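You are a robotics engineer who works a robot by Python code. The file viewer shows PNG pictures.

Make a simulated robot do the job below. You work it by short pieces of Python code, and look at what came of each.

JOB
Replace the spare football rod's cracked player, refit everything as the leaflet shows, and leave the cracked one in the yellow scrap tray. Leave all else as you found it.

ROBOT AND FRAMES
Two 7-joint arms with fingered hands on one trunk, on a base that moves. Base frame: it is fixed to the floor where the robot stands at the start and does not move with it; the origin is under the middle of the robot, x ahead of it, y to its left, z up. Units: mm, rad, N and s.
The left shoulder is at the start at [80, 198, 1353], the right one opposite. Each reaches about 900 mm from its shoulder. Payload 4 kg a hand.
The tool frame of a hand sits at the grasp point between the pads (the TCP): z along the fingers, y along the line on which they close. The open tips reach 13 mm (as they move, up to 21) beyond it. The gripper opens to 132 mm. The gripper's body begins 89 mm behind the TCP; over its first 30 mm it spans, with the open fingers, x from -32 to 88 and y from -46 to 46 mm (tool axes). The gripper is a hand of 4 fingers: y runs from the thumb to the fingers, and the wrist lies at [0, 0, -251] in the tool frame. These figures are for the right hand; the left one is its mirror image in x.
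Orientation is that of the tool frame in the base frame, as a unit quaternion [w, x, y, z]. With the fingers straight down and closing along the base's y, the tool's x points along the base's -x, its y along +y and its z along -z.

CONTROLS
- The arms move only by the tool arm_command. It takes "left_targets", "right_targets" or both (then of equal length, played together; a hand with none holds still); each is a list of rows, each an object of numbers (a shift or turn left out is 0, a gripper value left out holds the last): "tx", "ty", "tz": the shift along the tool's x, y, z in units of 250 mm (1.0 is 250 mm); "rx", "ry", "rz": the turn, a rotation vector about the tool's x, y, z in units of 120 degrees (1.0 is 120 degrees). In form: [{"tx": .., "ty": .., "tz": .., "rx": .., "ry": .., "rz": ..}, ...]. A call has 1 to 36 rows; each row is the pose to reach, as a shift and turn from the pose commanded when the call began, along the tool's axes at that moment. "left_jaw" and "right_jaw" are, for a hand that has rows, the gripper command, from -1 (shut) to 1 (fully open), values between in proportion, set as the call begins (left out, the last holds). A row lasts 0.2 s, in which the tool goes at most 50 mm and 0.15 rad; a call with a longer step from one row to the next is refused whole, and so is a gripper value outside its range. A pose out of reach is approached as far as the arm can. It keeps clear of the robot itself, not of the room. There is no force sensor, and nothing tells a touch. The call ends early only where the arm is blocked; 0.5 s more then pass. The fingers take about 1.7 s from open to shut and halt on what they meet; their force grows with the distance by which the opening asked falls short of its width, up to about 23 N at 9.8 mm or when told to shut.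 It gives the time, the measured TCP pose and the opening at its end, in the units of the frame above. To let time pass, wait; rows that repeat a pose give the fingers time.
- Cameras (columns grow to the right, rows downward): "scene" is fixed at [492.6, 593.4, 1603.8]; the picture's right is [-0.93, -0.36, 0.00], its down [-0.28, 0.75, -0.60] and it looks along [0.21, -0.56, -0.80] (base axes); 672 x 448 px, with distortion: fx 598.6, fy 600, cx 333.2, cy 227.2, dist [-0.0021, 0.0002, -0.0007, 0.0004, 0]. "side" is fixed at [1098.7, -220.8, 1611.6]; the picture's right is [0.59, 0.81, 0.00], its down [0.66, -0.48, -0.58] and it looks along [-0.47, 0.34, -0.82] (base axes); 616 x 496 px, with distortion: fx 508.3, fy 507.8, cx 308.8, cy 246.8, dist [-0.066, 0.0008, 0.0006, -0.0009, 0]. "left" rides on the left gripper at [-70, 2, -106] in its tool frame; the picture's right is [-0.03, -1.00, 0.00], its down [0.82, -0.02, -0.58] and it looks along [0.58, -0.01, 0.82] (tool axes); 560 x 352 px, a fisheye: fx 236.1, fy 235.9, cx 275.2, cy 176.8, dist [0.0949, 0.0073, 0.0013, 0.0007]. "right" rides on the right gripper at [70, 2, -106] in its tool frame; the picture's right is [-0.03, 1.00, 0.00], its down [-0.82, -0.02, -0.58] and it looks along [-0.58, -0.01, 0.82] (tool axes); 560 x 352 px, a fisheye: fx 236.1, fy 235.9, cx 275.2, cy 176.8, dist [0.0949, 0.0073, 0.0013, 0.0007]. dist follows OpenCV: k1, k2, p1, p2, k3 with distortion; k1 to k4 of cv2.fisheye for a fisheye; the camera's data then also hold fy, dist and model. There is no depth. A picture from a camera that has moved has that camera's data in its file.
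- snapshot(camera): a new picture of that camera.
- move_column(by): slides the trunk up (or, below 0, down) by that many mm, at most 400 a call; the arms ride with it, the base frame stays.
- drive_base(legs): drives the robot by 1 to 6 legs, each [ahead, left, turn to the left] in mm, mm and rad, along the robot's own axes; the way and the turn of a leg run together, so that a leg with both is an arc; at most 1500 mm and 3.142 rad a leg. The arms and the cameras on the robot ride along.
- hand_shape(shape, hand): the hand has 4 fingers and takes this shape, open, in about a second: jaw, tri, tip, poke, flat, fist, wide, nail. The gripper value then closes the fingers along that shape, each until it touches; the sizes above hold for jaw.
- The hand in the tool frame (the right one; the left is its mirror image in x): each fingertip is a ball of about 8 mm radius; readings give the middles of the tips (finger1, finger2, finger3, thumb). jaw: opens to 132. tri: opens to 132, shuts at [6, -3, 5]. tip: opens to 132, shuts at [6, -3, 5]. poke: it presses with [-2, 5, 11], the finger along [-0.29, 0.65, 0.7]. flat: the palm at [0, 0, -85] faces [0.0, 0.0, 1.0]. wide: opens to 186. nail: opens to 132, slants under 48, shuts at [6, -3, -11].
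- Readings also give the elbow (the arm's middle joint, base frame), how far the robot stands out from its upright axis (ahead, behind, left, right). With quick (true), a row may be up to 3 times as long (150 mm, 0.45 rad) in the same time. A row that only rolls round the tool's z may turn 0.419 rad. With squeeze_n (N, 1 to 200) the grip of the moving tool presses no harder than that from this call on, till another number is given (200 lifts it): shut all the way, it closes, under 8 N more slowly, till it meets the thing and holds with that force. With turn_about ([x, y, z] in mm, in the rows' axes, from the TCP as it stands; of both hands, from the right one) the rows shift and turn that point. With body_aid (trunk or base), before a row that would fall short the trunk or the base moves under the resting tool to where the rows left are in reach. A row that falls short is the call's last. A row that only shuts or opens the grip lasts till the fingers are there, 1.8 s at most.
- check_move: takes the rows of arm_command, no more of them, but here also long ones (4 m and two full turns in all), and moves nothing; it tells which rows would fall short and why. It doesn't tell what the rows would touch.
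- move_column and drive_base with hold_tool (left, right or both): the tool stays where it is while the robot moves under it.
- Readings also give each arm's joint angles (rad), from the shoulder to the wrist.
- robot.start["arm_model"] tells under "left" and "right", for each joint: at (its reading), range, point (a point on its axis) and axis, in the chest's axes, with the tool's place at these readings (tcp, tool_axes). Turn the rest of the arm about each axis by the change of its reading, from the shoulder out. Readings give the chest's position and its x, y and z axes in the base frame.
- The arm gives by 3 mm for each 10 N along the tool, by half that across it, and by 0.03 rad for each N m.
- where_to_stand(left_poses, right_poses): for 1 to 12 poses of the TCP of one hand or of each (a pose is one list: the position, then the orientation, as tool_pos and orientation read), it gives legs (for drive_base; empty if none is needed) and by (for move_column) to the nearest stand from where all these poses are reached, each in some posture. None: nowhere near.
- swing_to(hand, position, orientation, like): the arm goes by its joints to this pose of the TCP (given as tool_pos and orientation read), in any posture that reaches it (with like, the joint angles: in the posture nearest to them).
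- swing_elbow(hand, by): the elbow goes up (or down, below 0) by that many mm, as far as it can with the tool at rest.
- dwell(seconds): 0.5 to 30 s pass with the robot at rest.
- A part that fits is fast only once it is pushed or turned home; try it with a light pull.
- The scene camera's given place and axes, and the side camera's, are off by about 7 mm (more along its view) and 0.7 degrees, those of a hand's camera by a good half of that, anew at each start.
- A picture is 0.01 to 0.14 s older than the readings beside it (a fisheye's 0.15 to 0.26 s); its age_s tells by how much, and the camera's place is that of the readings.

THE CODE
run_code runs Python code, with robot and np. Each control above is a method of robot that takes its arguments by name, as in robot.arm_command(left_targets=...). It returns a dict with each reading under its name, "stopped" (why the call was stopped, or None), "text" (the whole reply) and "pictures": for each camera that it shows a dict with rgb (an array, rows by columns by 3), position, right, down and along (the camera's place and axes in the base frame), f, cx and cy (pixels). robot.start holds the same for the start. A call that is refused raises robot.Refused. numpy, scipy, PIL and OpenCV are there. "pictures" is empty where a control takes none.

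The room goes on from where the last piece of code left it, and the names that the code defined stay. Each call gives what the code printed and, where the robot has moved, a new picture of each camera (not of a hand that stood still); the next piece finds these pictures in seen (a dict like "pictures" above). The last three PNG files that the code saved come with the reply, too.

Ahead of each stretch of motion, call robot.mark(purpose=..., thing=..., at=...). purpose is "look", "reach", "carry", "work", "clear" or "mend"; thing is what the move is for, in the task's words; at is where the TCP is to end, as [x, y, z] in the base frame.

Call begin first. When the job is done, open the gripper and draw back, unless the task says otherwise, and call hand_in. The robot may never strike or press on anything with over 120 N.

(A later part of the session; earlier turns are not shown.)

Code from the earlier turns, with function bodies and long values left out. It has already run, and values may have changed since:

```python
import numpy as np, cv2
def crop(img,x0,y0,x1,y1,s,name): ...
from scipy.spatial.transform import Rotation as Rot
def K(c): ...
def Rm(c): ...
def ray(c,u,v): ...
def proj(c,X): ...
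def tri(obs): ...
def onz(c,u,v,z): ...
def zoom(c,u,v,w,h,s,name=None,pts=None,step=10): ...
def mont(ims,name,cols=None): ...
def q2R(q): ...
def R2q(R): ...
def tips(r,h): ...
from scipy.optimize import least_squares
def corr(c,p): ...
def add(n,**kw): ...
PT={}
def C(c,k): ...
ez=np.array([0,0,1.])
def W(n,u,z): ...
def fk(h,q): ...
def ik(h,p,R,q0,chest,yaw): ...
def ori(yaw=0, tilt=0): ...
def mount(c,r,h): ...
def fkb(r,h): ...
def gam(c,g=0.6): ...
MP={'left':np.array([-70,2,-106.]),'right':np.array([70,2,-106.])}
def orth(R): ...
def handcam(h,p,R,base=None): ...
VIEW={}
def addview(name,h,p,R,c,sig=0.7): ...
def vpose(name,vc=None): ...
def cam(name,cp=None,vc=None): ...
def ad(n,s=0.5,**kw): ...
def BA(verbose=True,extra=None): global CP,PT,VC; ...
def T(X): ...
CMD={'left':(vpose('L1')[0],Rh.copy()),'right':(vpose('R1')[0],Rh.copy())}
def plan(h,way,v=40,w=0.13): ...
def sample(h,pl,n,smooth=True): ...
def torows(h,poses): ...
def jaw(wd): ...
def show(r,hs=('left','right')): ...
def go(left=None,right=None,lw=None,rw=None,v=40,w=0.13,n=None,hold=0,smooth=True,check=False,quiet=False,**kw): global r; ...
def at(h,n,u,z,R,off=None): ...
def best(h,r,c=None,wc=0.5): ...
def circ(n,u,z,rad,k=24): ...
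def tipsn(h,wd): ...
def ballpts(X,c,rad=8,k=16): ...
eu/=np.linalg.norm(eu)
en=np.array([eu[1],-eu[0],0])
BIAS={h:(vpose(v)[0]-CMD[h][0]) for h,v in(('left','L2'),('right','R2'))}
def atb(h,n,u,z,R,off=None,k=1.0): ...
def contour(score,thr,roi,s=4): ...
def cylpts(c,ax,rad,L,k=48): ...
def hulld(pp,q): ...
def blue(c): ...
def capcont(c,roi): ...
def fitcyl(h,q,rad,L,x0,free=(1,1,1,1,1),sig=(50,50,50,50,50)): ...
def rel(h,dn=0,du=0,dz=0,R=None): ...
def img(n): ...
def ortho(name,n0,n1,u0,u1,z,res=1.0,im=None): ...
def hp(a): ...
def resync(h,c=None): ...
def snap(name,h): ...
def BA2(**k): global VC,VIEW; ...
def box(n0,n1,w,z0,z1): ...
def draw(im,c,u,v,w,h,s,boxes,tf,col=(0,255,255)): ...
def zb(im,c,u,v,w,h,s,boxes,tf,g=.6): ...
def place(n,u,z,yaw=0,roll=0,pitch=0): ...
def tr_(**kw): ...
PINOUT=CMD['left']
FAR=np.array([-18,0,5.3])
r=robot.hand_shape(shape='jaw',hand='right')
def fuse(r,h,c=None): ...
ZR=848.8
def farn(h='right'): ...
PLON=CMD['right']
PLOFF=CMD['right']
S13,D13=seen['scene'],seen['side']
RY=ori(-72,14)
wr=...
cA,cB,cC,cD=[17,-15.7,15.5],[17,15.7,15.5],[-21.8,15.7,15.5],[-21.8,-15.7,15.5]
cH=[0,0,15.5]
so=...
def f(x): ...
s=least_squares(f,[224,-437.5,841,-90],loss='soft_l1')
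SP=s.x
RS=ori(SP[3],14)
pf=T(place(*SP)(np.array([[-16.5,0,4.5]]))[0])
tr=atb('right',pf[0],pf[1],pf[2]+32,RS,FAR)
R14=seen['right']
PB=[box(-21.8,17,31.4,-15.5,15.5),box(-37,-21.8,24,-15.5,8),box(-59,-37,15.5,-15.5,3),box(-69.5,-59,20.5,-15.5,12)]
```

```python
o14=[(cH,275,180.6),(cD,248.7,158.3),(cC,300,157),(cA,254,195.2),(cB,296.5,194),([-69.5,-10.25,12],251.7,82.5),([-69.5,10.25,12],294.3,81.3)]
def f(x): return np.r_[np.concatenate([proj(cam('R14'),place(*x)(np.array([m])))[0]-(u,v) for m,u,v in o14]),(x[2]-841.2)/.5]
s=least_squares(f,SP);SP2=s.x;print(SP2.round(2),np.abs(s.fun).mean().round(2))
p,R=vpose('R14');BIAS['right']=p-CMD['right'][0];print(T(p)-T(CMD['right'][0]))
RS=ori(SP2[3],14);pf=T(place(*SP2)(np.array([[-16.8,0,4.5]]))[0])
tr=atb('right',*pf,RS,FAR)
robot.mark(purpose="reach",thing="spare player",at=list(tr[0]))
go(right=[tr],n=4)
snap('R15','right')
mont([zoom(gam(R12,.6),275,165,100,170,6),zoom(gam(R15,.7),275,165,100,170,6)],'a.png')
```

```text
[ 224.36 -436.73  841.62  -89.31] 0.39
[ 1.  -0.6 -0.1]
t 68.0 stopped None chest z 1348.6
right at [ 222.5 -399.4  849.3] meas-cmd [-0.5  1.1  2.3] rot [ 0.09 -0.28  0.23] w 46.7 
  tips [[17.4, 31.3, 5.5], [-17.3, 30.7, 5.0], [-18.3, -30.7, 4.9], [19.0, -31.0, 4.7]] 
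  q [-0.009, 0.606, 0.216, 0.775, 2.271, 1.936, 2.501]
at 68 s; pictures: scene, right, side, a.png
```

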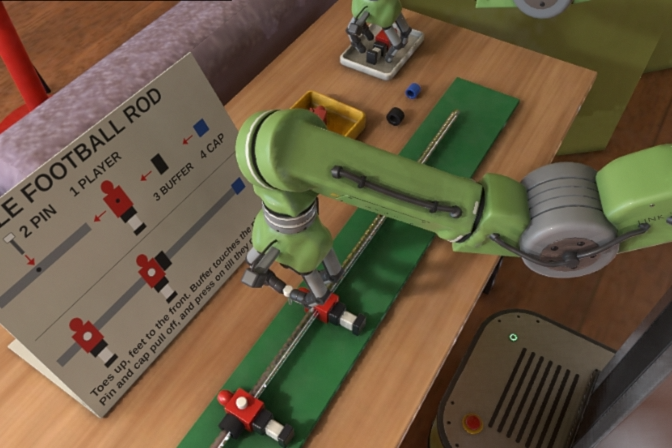

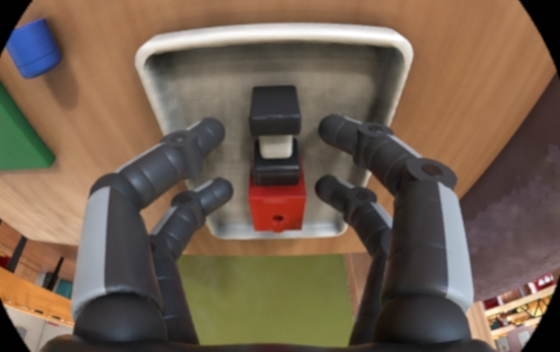

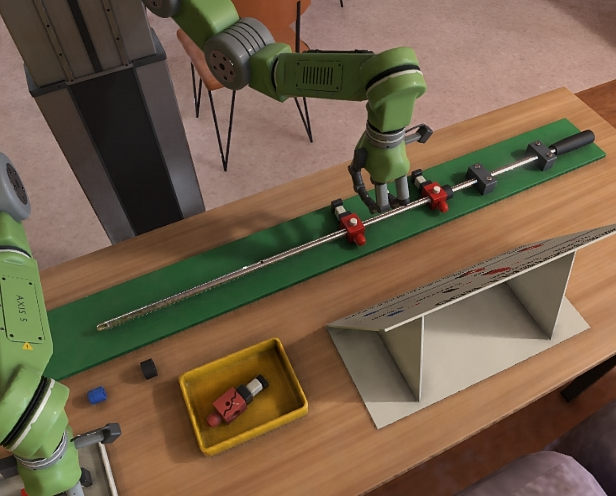

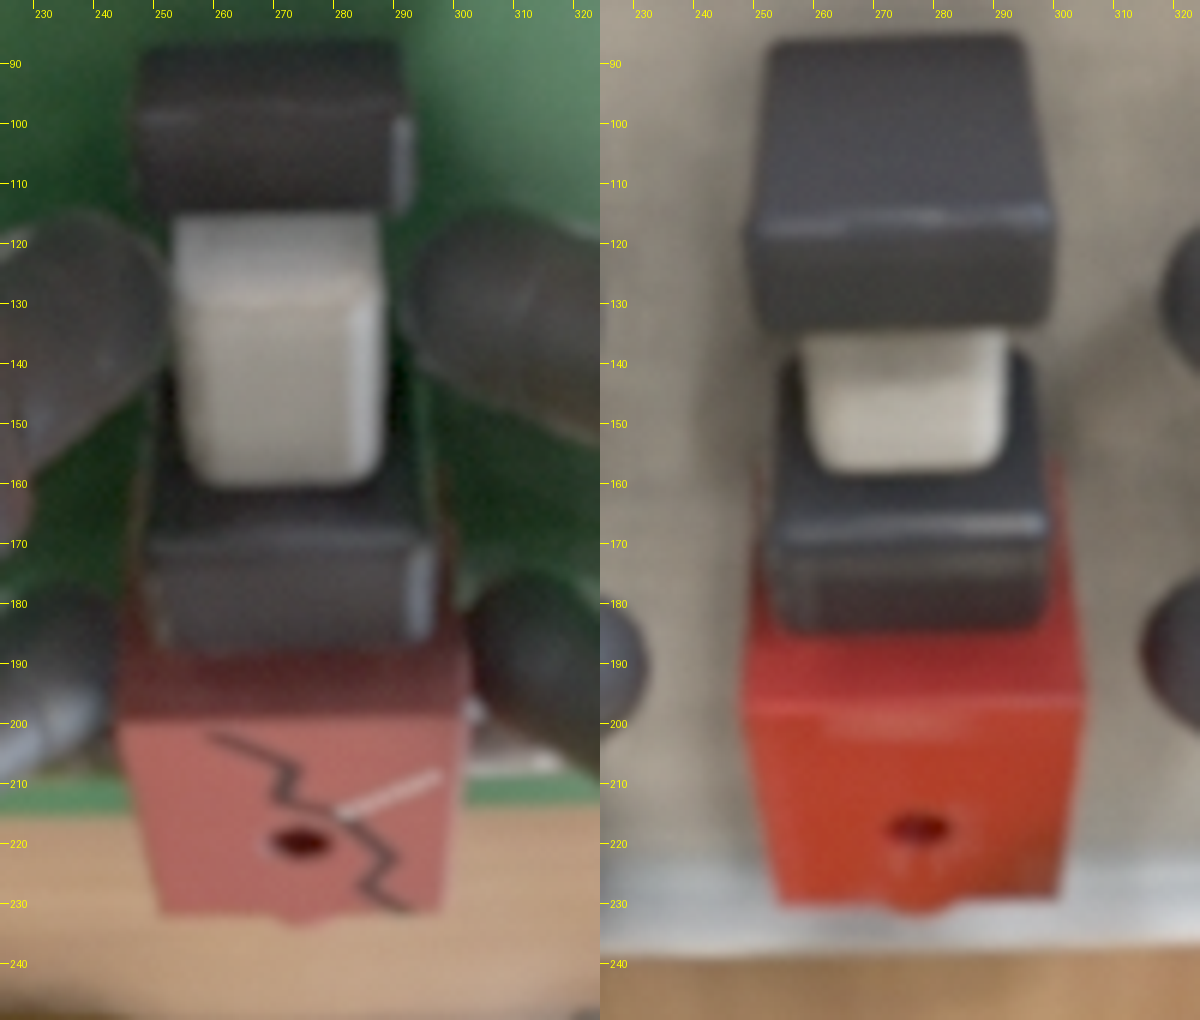

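```python
B0=ori(0,14).T@np.array([en,eu,ez]).T  # player axes in tool frame for the nominal grip
def ptool(x): 
    Bm=B0@Rot.from_euler('ZYX',x[3:6],degrees=True).as_matrix();c=FAR+B0@(np.array([16.5,0,-4.5])+x[:3]);return lambda X:c+np.asarray(X)@Bm.T
def fitpl(o,sig=(9,9,9,9,.5,.5),x0=np.zeros(6)):
    c=cam('TR');M=np.array([a[0] for a in o],float);uv=np.array([a[1:3] for a in o])
    s=least_squares(lambda x:np.r_[((proj(c,ptool(x)(M))-uv)/.5).ravel(),(x-x0)/np.array(sig)],np.zeros(6),loss='soft_l1');return s.x.round(2),np.abs(s.fun[:-6]*.5).mean().round(2)
fL,fR=[-69.5,-10.25,-15.5],[-69.5,10.25,-15.5];tL,tR=[-69.5,-10.25,12],[-69.5,10.25,12]
o12=[(cH,274.6,220),(cD,243.7,200),(cC,303,198.6),(cA,250.7,232.3),(cB,298,231.5),(fL,247.5,87),(fR,291.5,85.6)]
o13=[(cH,275.3,221.3),(cD,245.2,201.3),(cC,304.3,200.2),(cA,251.3,233.7),(cB,298.6,232.7),(fL,250,88.3),(fR,294,87)]
o15=[(cH,277.3,217.5),(cD,247.7,197.3),(cC,305.7,195.8),(cA,254,231),(cB,301.2,229.8),(fL,251.7,86),(fR,295.3,84.8),(tL,248.5,117),(tR,300.5,115)]
for o in (o12,o13,o15): print(fitpl(o))
```

```text
(array([-0.73, -0.09,  0.1 , -0.11,  0.82, -0.27]), np.float64(0.26))
(array([-0.28,  0.42,  0.79, -0.65,  0.7 , -0.32]), np.float64(0.25))
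(array([ 0.03,  1.82, -1.63, -0.13, -0.61, -0.29]), np.float64(0.36))
at 68 s; pictures: none, as the robot has not moved
```

```python
go(right=[rel('right',dn=1.6,du=-0.1,dz=-1.3)],rw=0,n=1,hold=5)
tr=(PLOFF[0]-6*eu+1.0*ez,PLOFF[1])
wr=[rel('right',dz=48),(W(110,-385,905),ori(-45,14)),(tr[0]+30*ez-6*eu+10*en,ori(-3,14)),(tr[0]+10*ez,tr[1]),tr]
robot.mark(purpose="carry",thing="spare player: to the rod's end",at=list(tr[0]))
go(right=wr,v=30)
snap('R16','right')
mont([zoom(gam(R13,.6),275,165,130,170,6),zoom(gam(R16,.6),275,165,130,170,6)],'a.png')
```

```text
t 69.7 stopped None chest z 1348.6
right at [ 223.5 -400.4  846.8] meas-cmd [-1.1  0.2  1.1] rot [ 0.08 -0.27  0.31] w 19.1 
  tips [[17.7, 12.2, 4.8], [-18.6, 20.0, 4.2], [-18.2, -23.3, 4.3], [19.8, -15.7, 5.0]] 
  q [-0.009, 0.621, 0.202, 0.761, 2.279, 1.918, 2.512]
t 73.4 stopped None chest z 1351.3
right at [ -35.7 -336.   852.9] meas-cmd [ 1.4 -0.2 -2.2] rot [ 0.04 -0.07 -0.02] w 19.7 
  tips [[18.6, 12.0, 4.1], [-18.0, 20.5, 4.0], [-18.3, -21.8, 2.9], [18.7, -13.2, 3.8]] 
  q [-0.038, -0.688, 0.688, 1.831, 2.508, 1.93, 0.983]
at 73 s; pictures: scene, right, side, a.png
```

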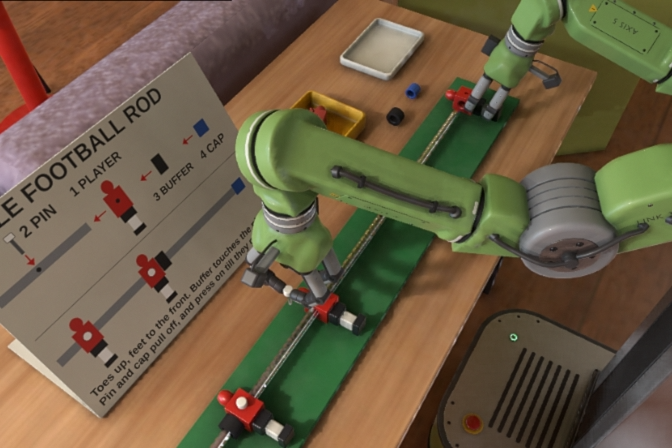

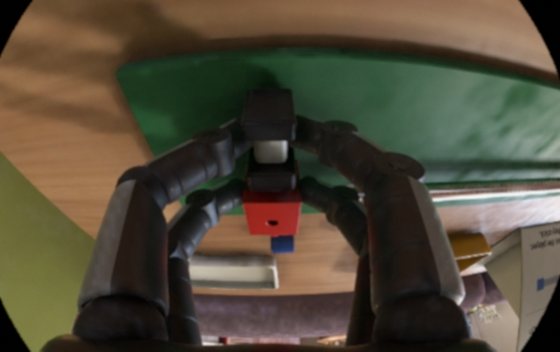

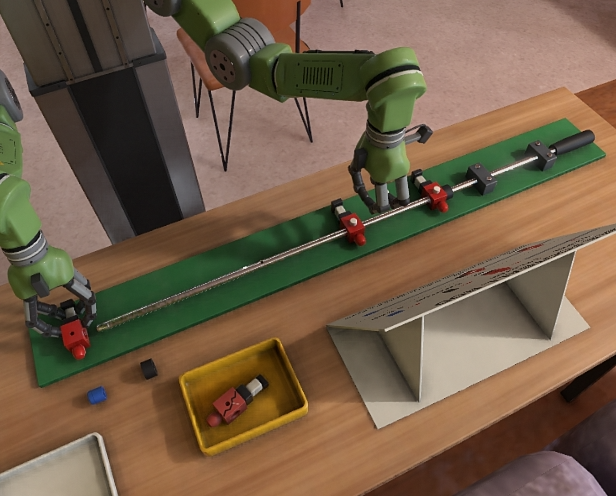

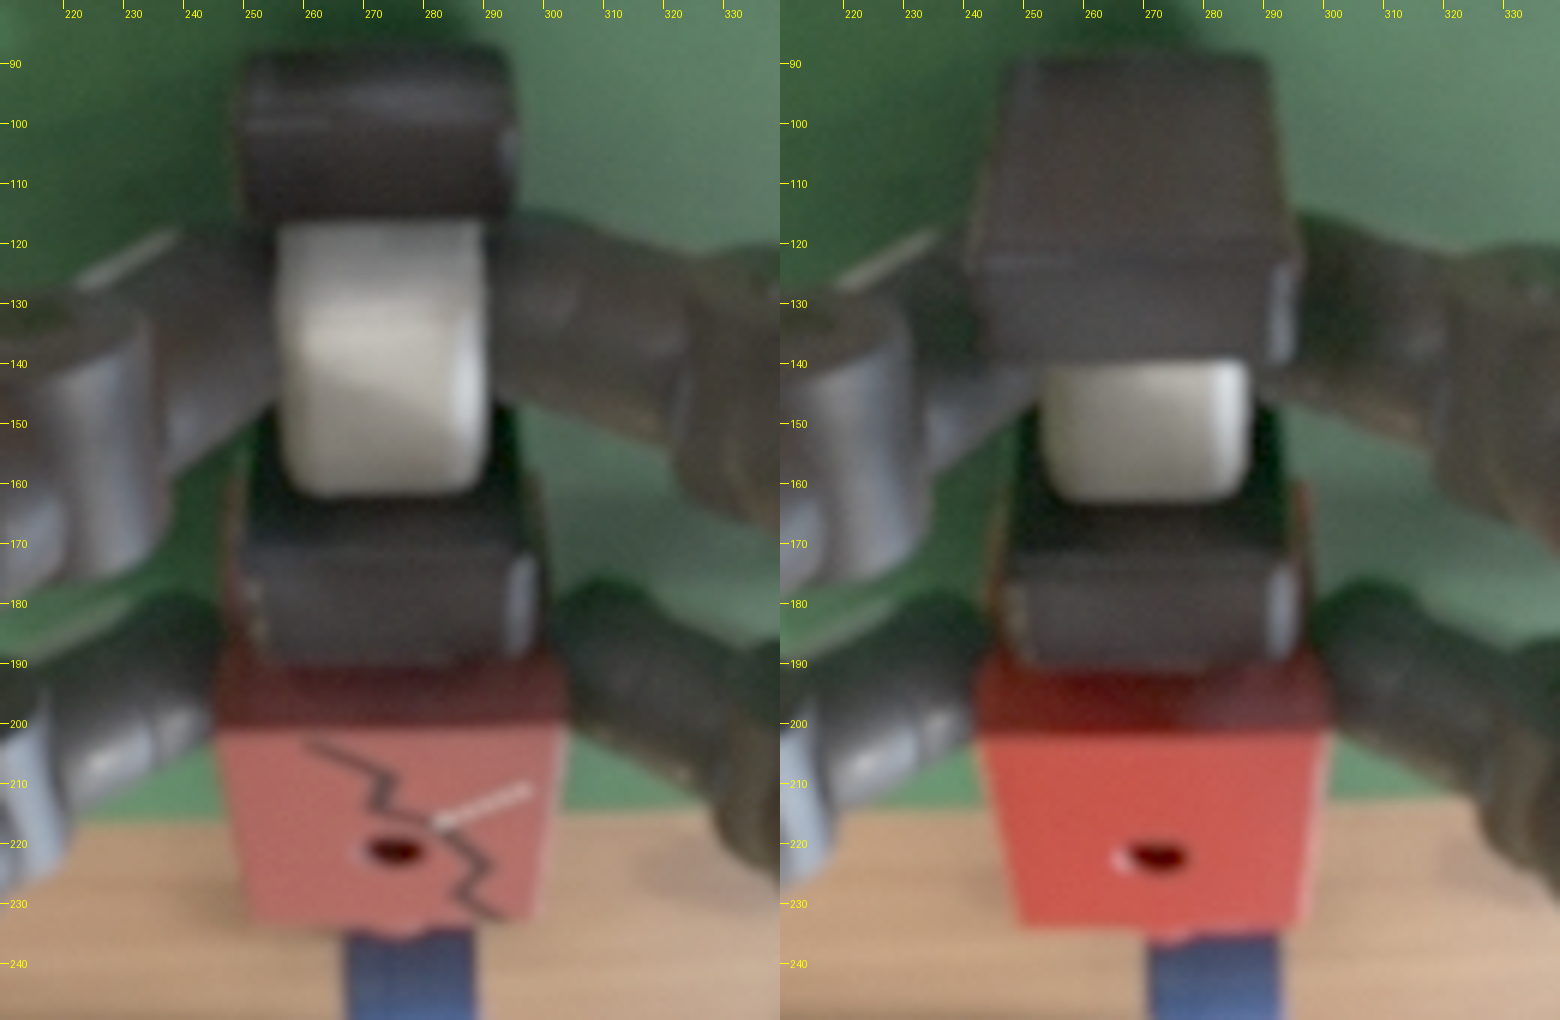

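```python
o16=[(cH,272.5,222.3),(cD,242.2,202.5),(cC,301.3,201.4),(cA,249,234.2),(cB,296,233.4),(fL,247,89),(fR,291,87.7),(tL,241,122.5),(tR,296.5,121)]
print('in hand old',fitpl(o13),'new',fitpl(o16))
def green(c): a=c['rgb'].astype(float);return (a[...,1]-a[...,0])/(a[...,1]+a[...,0]+10)
def edge_y(c,xs,y0,y1):
    g=cv2.GaussianBlur(green(c).astype(np.float32),(0,0),0.8);out=[]
    for x in xs:
        col=g[y0:y1,x];d=np.abs(np.gradient(col));k=int(np.clip(np.argmax(d),2,len(d)-3));w=d[k-2:k+3]**2;out.append((x,y0+(w*np.arange(k-2,k+3)).sum()/w.sum()))
    return out
def matn(name,pts,z=831.2): 
    c=cam(name);return np.array([T(onz(c,u,v,z)) for u,v in pts])
for nm in('R13','R16'):
    c=VIEW[nm]['c'];a=matn(nm,edge_y(c,range(230,380,10),40,66));b=matn(nm,edge_y(c,[228,232,236,240,310,314,318,322],206,224))
    print(nm,'tcp',T(vpose(nm)[0]),'near',a[:,0].mean().round(2),a[:,0].std().round(2),'far',b[:,0].mean().round(2),b[:,0].std().round(2))
for nm in('R11','R12'):
    c=VIEW[nm]['c'];a=matn(nm,edge_y(c,range(230,380,10),40,66));b=matn(nm,edge_y(c,[228,232,236,240,310,314,318,322],209,224))
    print(nm,'tcp',T(vpose(nm)[0]),'near',a[:,0].mean().round(2),a[:,0].std().round(2),'far',b[:,0].mean().round(2),b[:,0].std().round(2))
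S16,D16=seen['scene'],seen['side']
mont([zb(S13,cam('S'),458,102,44,40,14,PB[:1],place(0,-330,ZR),.8),zb(S16,cam('S'),458,102,44,40,14,PB[:1],place(0,-337.5,ZR),.8),zb(D13,cam('D'),84,336,50,50,12,PB[:1],place(0,-330,ZR),.8),zb(D16,cam('D'),84,336,50,50,12,PB[:1],place(0,-337.5,ZR),.8)],'a.png',2)
rodm=np.vstack([circ(0,u,ZR,7,12) for u in(-200,-150,-100)])
mont([zoom(gam(R13,.7),470,192,110,40,12,pts=proj(cam('R13'),rodm)),zoom(gam(R16,.7),470,192,110,40,12,pts=proj(cam('R16'),rodm))],'b.png',1)
```

```text
in hand old (array([-0.28,  0.42,  0.79, -0.65,  0.7 , -0.32]), np.float64(0.25)) new (array([-0.4 , -1.16,  1.63, -0.75,  0.02, -0.26]), np.float64(0.54))
R13 tcp [ -35.7 -331.3  854.1] near -87.15 0.14 far 50.81 0.41
R16 tcp [ -36.4 -336.   853.7] near -89.16 0.08 far 45.19 0.61
R11 tcp [-34.6   1.7 854. ] near -87.67 0.11 far 49.61 0.15
R12 tcp [-36.2  -0.2 855.1] near -87.82 0.07 far 49.5 0.24
at 73 s; pictures: a.png, b.png
```

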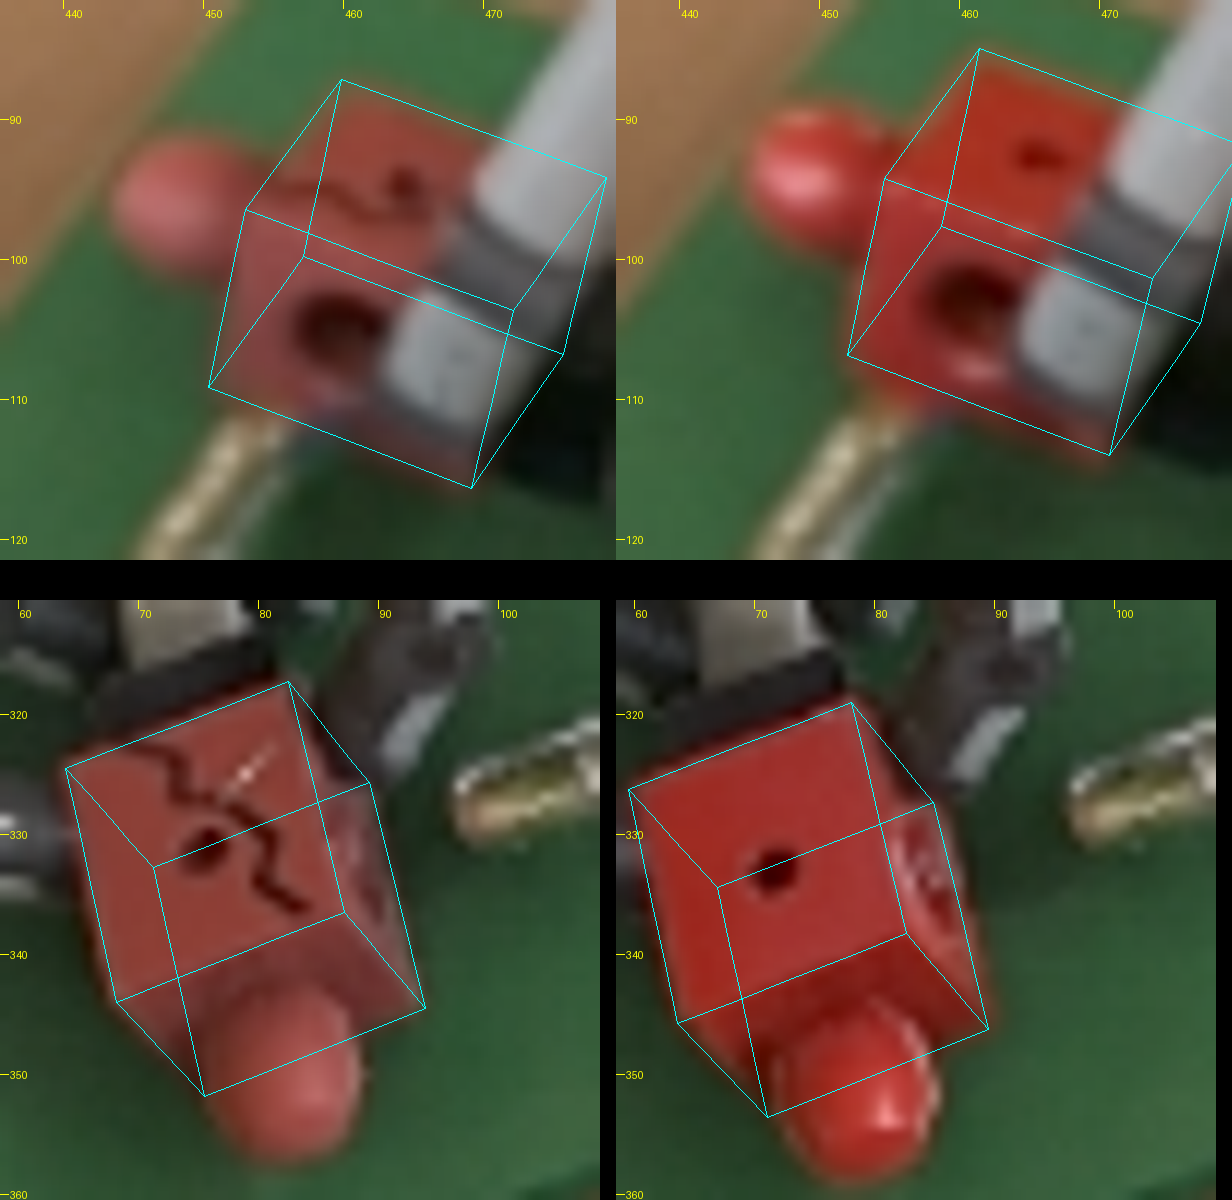

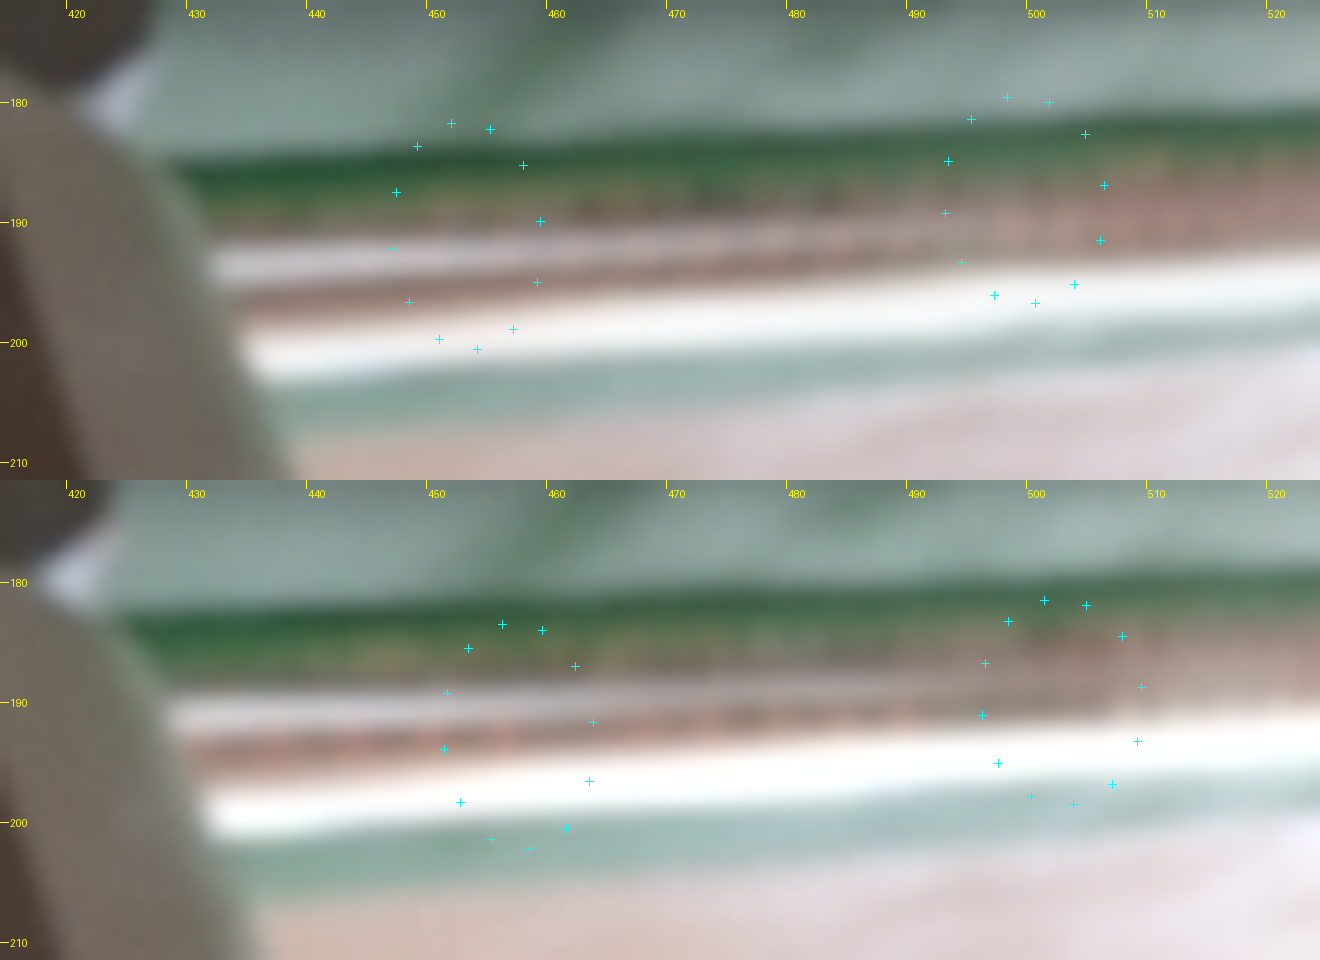

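```python
def darkc(c,u,v,rad=3):
    a=c['rgb'][...,0].astype(float);y,x=np.mgrid[int(v)-rad:int(v)+rad+2,int(u)-rad:int(u)+rad+2];p=a[y,x];m=np.hypot(x-u,y-v)<=rad
    w=np.clip(np.percentile(p[m],60)-p,0,None)**2*m;return (w*x).sum()/w.sum(),(w*y).sum()/w.sum()
snap('R17','right');S17=robot.snapshot(camera='scene')['pictures']['scene'];D17=robot.snapshot(camera='side')['pictures']['side']
for nm,s_,d_,a,b in [('old',S13,D13,(464.3,94.7),(75.5,331.3)),('new',S16,D16,(465.6,92.6),(71.6,333)),('new2',S17,D17,(465.6,92.6),(71.6,333))]:
    a=darkc(s_,*a,2);b=darkc(d_,*b,2);print(nm,np.round(a,2),np.round(b,2),tr_(S=a,D=b))
for nm in('R16','R17'):
    c=VIEW[nm]['c'];a=matn(nm,edge_y(c,range(230,380,10),40,66));b=matn(nm,edge_y(c,[228,232,236,240,310,314,318,322],206,224))
    print(nm,c['age_s'],'near',a[:,0].mean().round(2),'far',b[:,0].mean().round(2))
print(T(fkb(r,'right')[0]),T(R17['position']-vpose('R17')[1]@MP['right']))
```

```text
old [464.52  95.13] [ 75.85 331.09] ([-0.2, -329.2, 864.8], [0.5, 0.5])
new [465.78  92.8 ] [ 71.59 333.21] ([0.5, -336.5, 864.7], [0.4, 0.4])
new2 [465.78  92.77] [ 71.63 333.23] ([0.5, -336.5, 864.8], [0.4, 0.4])
R16 0.203 near -89.16 far 45.19
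R17 0.203 near -89.2 far 45.09
[ -35.8 -335.1  853.6] [ -37.1 -336.1  854.5]
at 73 s; pictures: none, as the robot has not moved
```

```python
robot.mark(purpose="work",thing="spare player: slide it onto the rod",at=list(PLON[0]))
go(right=[rel('right',dn=-0.4,du=8,dz=-0.2),rel('right',dn=-0.4,du=44,dz=-0.2)],v=6)
snap('R18','right')
mont([zoom(gam(R16,.6),285,165,170,170,5),zoom(gam(R18,.6),285,165,170,170,5)],'a.png')
```

```text
t 75.7 stopped None chest z 1351.3
right at [ -37.5 -291.7  854. ] meas-cmd [ 0.   0.1 -0.9] rot [ 0.04  0.04 -0.13] w 19.7 
  tips [[18.6, 12.0, 4.1], [-18.0, 20.5, 4.0], [-18.3, -21.8, 2.9], [18.7, -13.2, 3.8]] 
  q [-0.218, -0.665, 0.677, 1.827, 2.454, 1.951, 1.147]
at 76 s; pictures: scene, right, side, a.png
```

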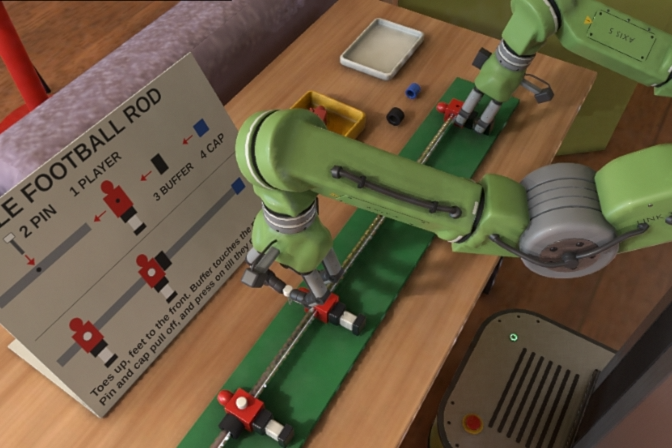

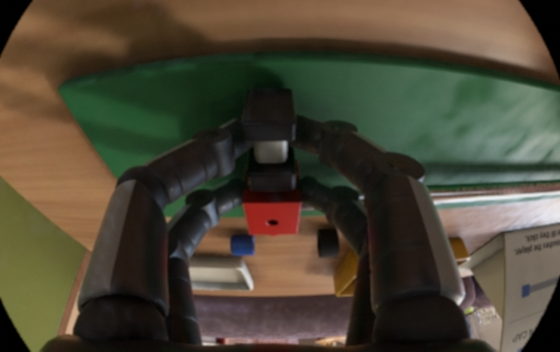

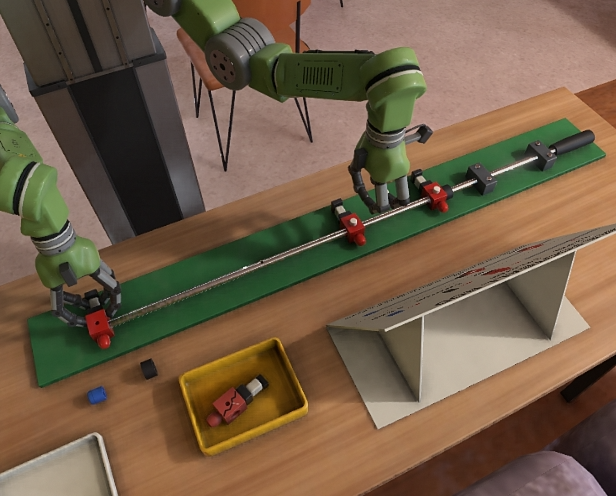

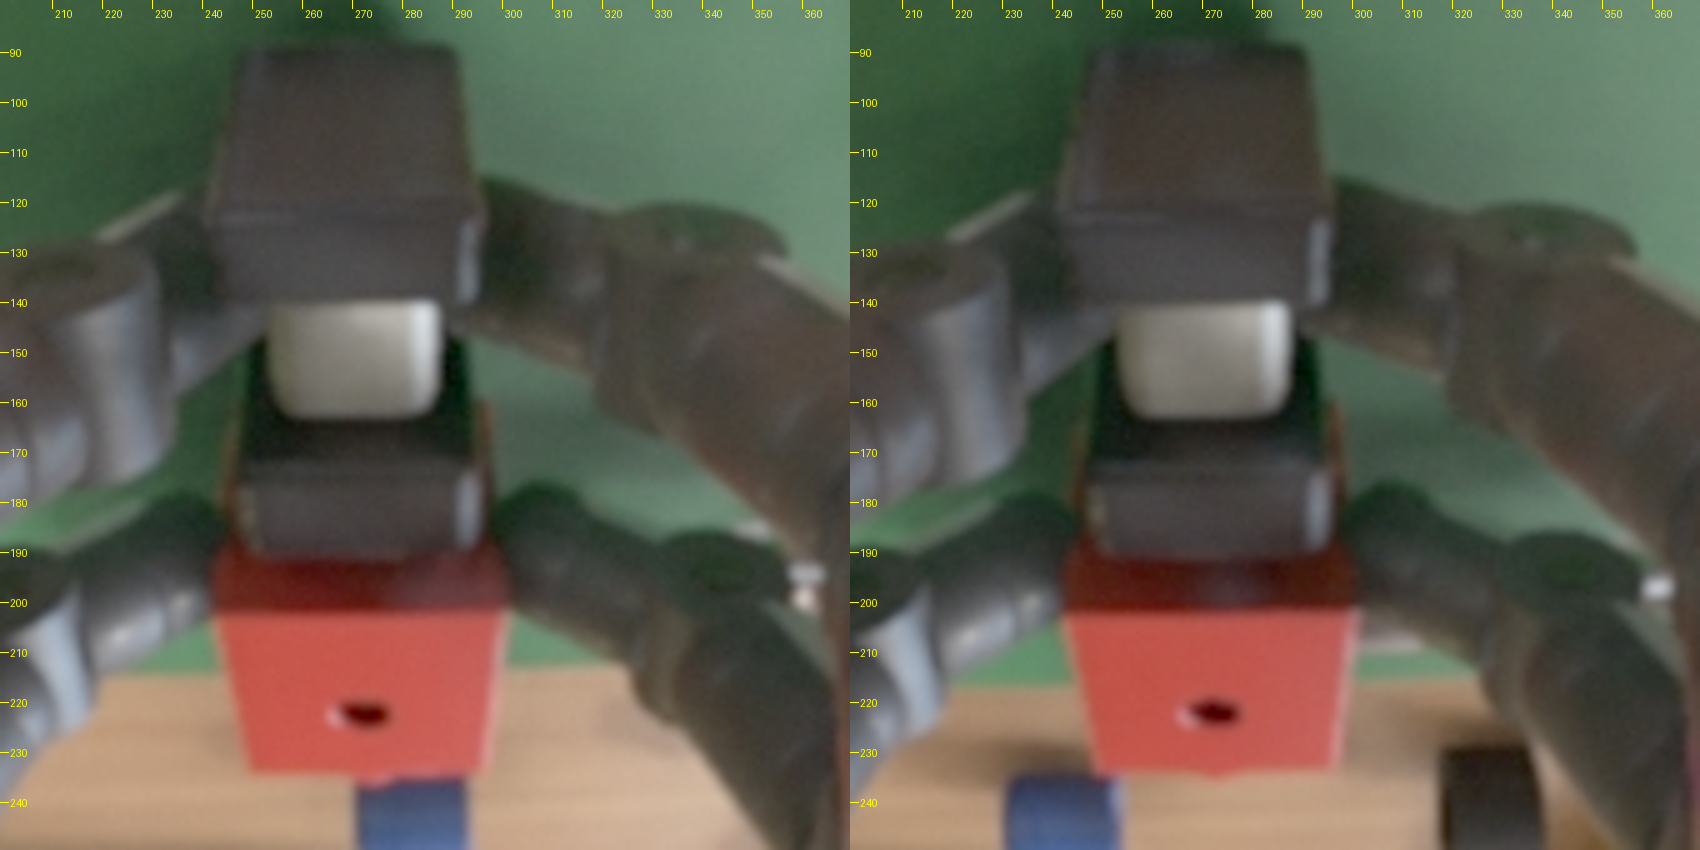

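```python
tr=(PLON[0]+0.8*eu-0.5*ez-0.2*en,PLON[1])
go(right=[tr],v=20)
snap('R19','right');snap('L19','left')
S19=robot.snapshot(camera='scene')['pictures']['scene'];D19=robot.snapshot(camera='side')['pictures']['side']
print('rod hole D',np.round(darkc(D13,261.5,261.6,2),2),'model',proj(cam('D'),[W(0,0,ZR+7),W(0,0,864.4)]).round(2))
mont([zoom(gam(R12,.6),275,180,130,150,6),zoom(gam(R19,.6),275,180,130,150,6)],'a.png')
mont([zb(D19,cam('D'),261,262,50,50,14,PB[:1],place(0,0.2,ZR),.8),zb(L19,cam('L19'),262,268,60,60,12,PB[:1],place(0,0.2,ZR),.8)],'b.png')
```

```text
t 79.6 stopped None chest z 1352.0
right at [-37.    1.5 853.5] meas-cmd [ 0.3  0.5 -0.1] rot [-0.03 -0.42 -0.14] w 19.7 
  tips [[18.6, 12.0, 4.1], [-18.0, 20.5, 4.0], [-18.3, -21.8, 2.9], [18.7, -13.2, 3.8]] 
  q [-0.981, -0.024, 0.545, 1.304, 2.234, 2.066, 1.817]
rod hole D [261.51 261.77] model [[261.57 261.78]
 [261.15 259.09]]
at 80 s; pictures: scene, right, side, a.png, b.png
```

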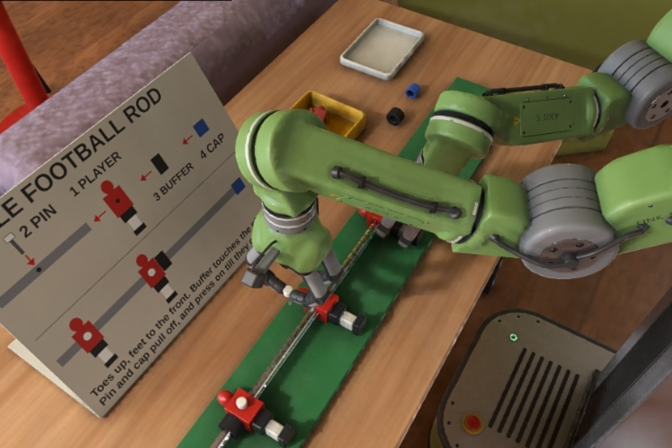

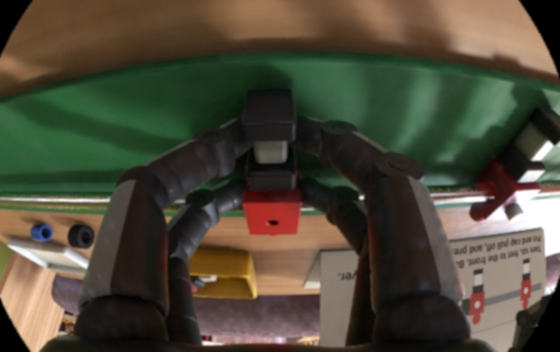

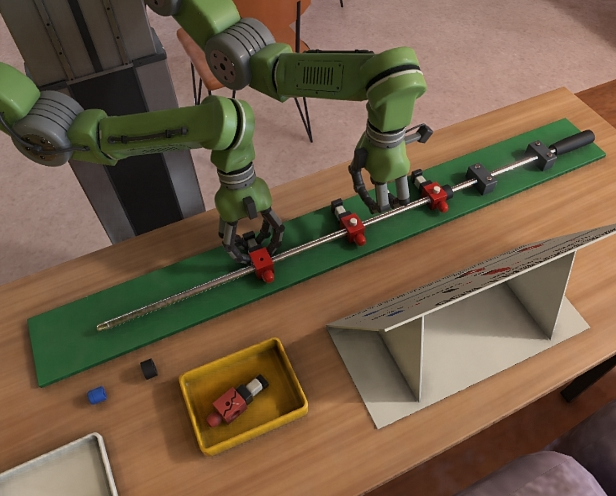

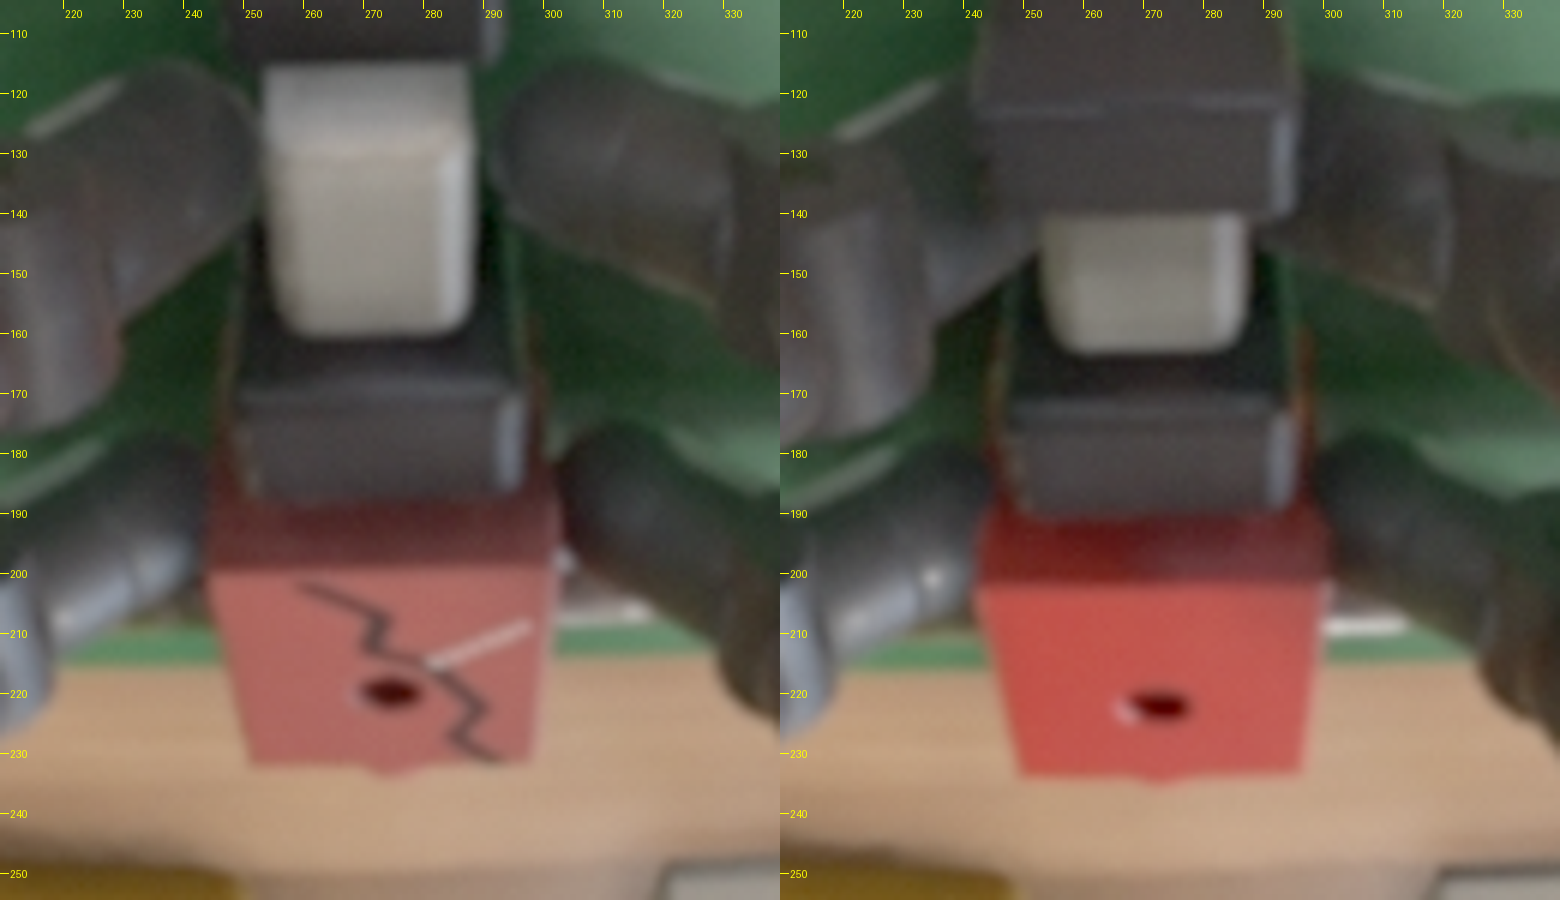

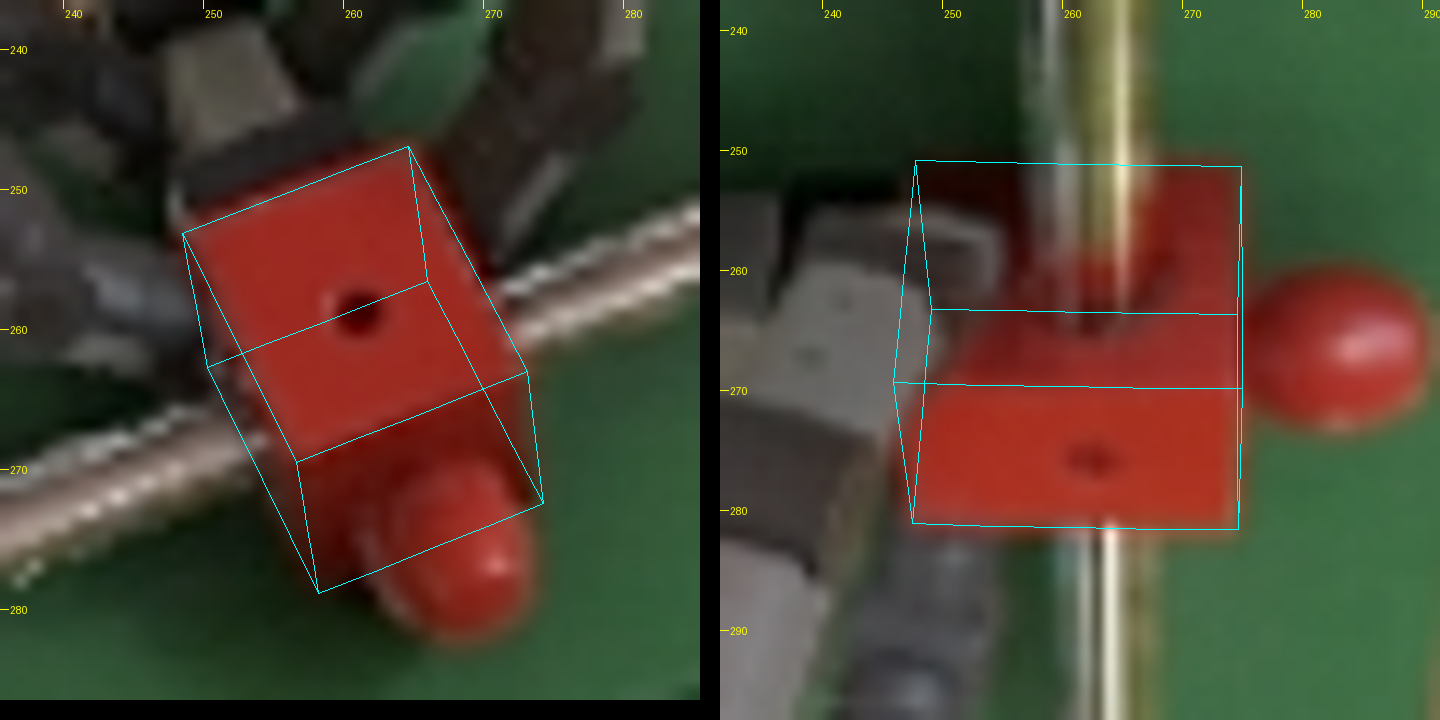

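```python
h=darkc(D19,261.1,258.8,2);print(np.round(h,2),T(onz(cam('D'),*h,864.4)))
robot.mark(purpose="clear",thing="spare player on the rod",at=list(W(60,-560,905)))
go(right=[rel('right')],rw=50,n=1,hold=2)
D20=robot.snapshot(camera='side')['pictures']['side'];h=darkc(D20,261.1,258.8,2);print(np.round(h,2),T(onz(cam('D'),*h,864.4)))
wr=[rel('right',dz=42),(W(-10,-200,915),ori(-30,8)),(W(40,-430,910),ori(-70,2)),(W(70,-555,905),ori(-90))]
tl=(W(-0.4,-17.7,896),PINOUT[1])
wl=[(W(10,170,929),PINOUT[1]),(W(0,10,920),PINOUT[1]),(W(-0.4,-17.7,906),PINOUT[1]),tl]
go(left=wl,right=wr,check=True)
robot.mark(purpose="carry",thing="pin: above the new player's hole (right hand draws aside)",at=list(tl[0]))
go(left=wl,right=wr,rw=42,v=36)
snap('L20','left')
zoom(gam(L20,.7),277,125,90,100,10,'a.png',pts=proj(cam('L20'),[PT[k] for k in('p1a','p1b','p1c','p1d','hole1')]))
```

```text
[261.34 258.69] [ -0.6   0.6 864.4]
t 81.3 stopped None chest z 1352.0
right at [-36.8   1.8 853.7] meas-cmd [0.5 0.8 0.1] rot [ 0.08 -0.53 -0.01] w 51.0 
  tips [[18.2, 32.5, 5.4], [-17.7, 33.9, 5.9], [-18.3, -33.5, 5.4], [18.1, -32.4, 5.4]] 
  q [-0.981, -0.024, 0.545, 1.306, 2.234, 2.066, 1.817]
[261.4  258.98] [ -0.    0.5 864.4]
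every row is in reach
left fingertips at the last pose, as now bent (base frame): [[623.0, 1.0, 907.0], [620.0, -35.0, 908.0], [632.0, -37.0, 908.0], [645.0, -3.0, 907.0]]
right fingertips at the last pose, as now bent (base frame): [[637.0, -548.0, 901.0], [631.0, -583.0, 901.0], [565.0, -571.0, 900.0], [573.0, -535.0, 900.0]]
t 85.5 stopped None chest z 1351.7
left at [ -0.4 -19.6 895.3] meas-cmd [ 0.  -1.9 -0.7] rot [0.07 0.09 0.15] w 3.3 
  tips [[-17.9, 9.9, -11.2], [17.4, 6.4, -12.6], [18.0, -6.1, -11.6], [-18.3, -11.9, -10.8]] 
  q [-0.208, -0.435, 0.92, 1.464, 2.124, 2.541, -0.806]
right at [  70.4 -556.3  902.6] meas-cmd [ 0.4 -1.3 -2.4] rot [-0.06 -0.25 -0.35] w 40.7 
  tips [[18.1, 28.5, 5.1], [-18.5, 29.1, 4.8], [-17.9, -28.5, 4.4], [18.8, -29.2, 4.9]] 
  q [0.485, 0.087, 0.63, 1.215, 2.166, 2.491, 1.684]
at 85 s; pictures: scene, right, left, side, a.png
```

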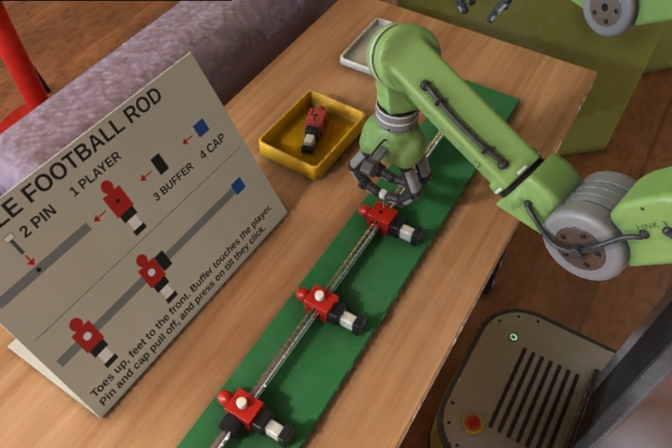

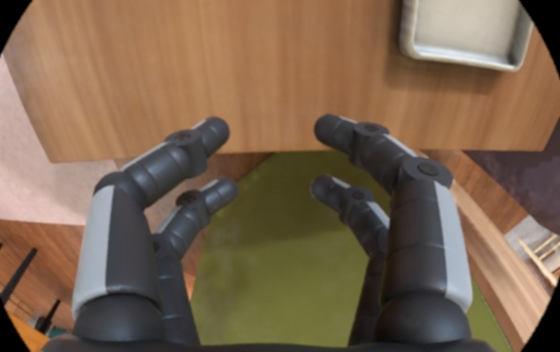

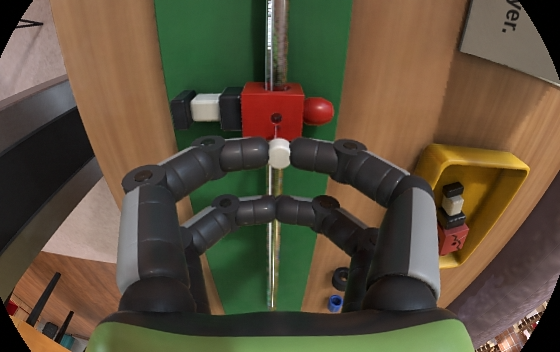

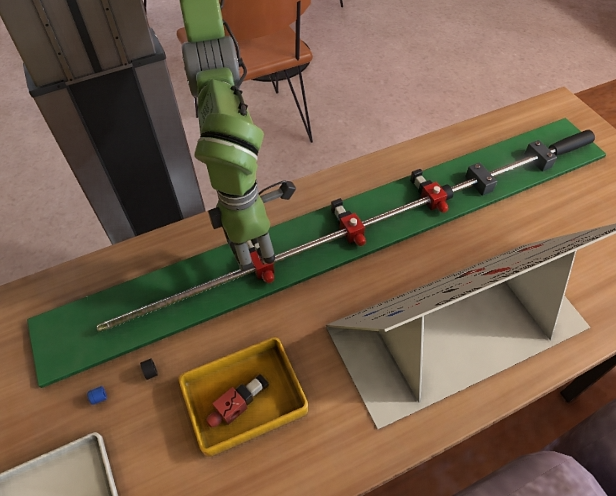

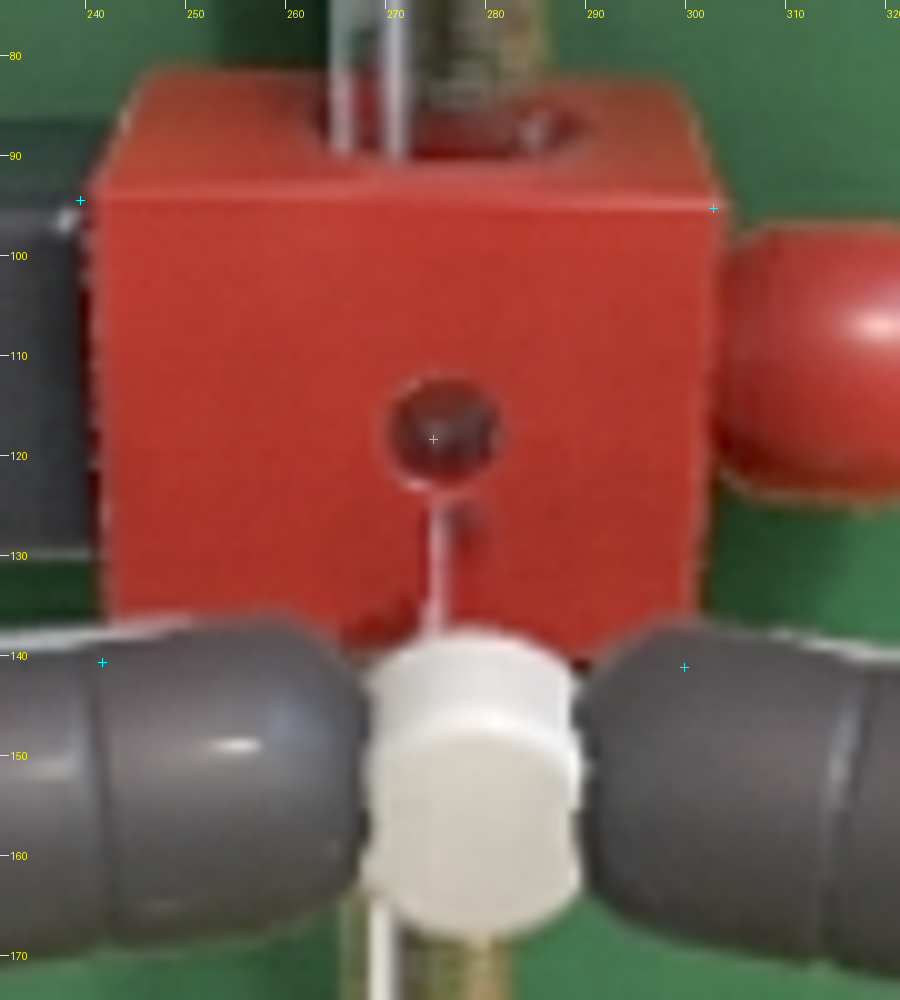

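```python
TLc=cam('TL')
def tz(u,v,z,c=TLc): return onz(c,u,v,z).round(2)
print('head top',tz(278.5,157.4,-15.7),'tip',tz(277.6,126,24.3),'head bottom front edge',tz(278.3,137,-6.7))
p,R=vpose('L20');zt=p[2]-864.4
print('hole L20',tz(275.9,117.8,zt),zt,'width px',63.6)
p15,_=vpose('L15');print('hole L15',tz(276.2,116.4,p15[2]-864.4))
for nm,a,b in[('L20',(240.2,93.7),(304.3,95)),('L15',(242.7,94),(303,95))]:
    z=min(np.arange(20,45,.1),key=lambda z:abs(np.linalg.norm(tz(*a,z)-tz(*b,z))-38.5));print(nm,'z by width',z)
S20=robot.snapshot(camera='scene')['pictures']['scene']
pl=[W(0,0.3,z) for z in (864.4,871,880,890,902,911)]
mont([zoom(gam(S20,.7),383,202,40,40,20,pts=proj(cam('S'),pl)),zoom(gam(L20,.8),277,128,40,40,20,pts=proj(TLc,cylpts(np.array([-18.2,-1.2,9]),np.array([0,0,1.]),2.5,31,8)))],'a.png')
```

```text
head top [-18.48  -0.95 -15.7 ] tip [-17.27  -1.04  24.3 ] head bottom front edge [-24.66  -0.85  -6.7 ]
hole L20 [-20.08   0.01  30.91] 30.906675378166483 width px 63.6
hole L15 [-18.17  -0.27  38.47]
L20 z by width 29.90000000000014
L15 z by width 38.80000000000027
at 85 s; pictures: a.png
```

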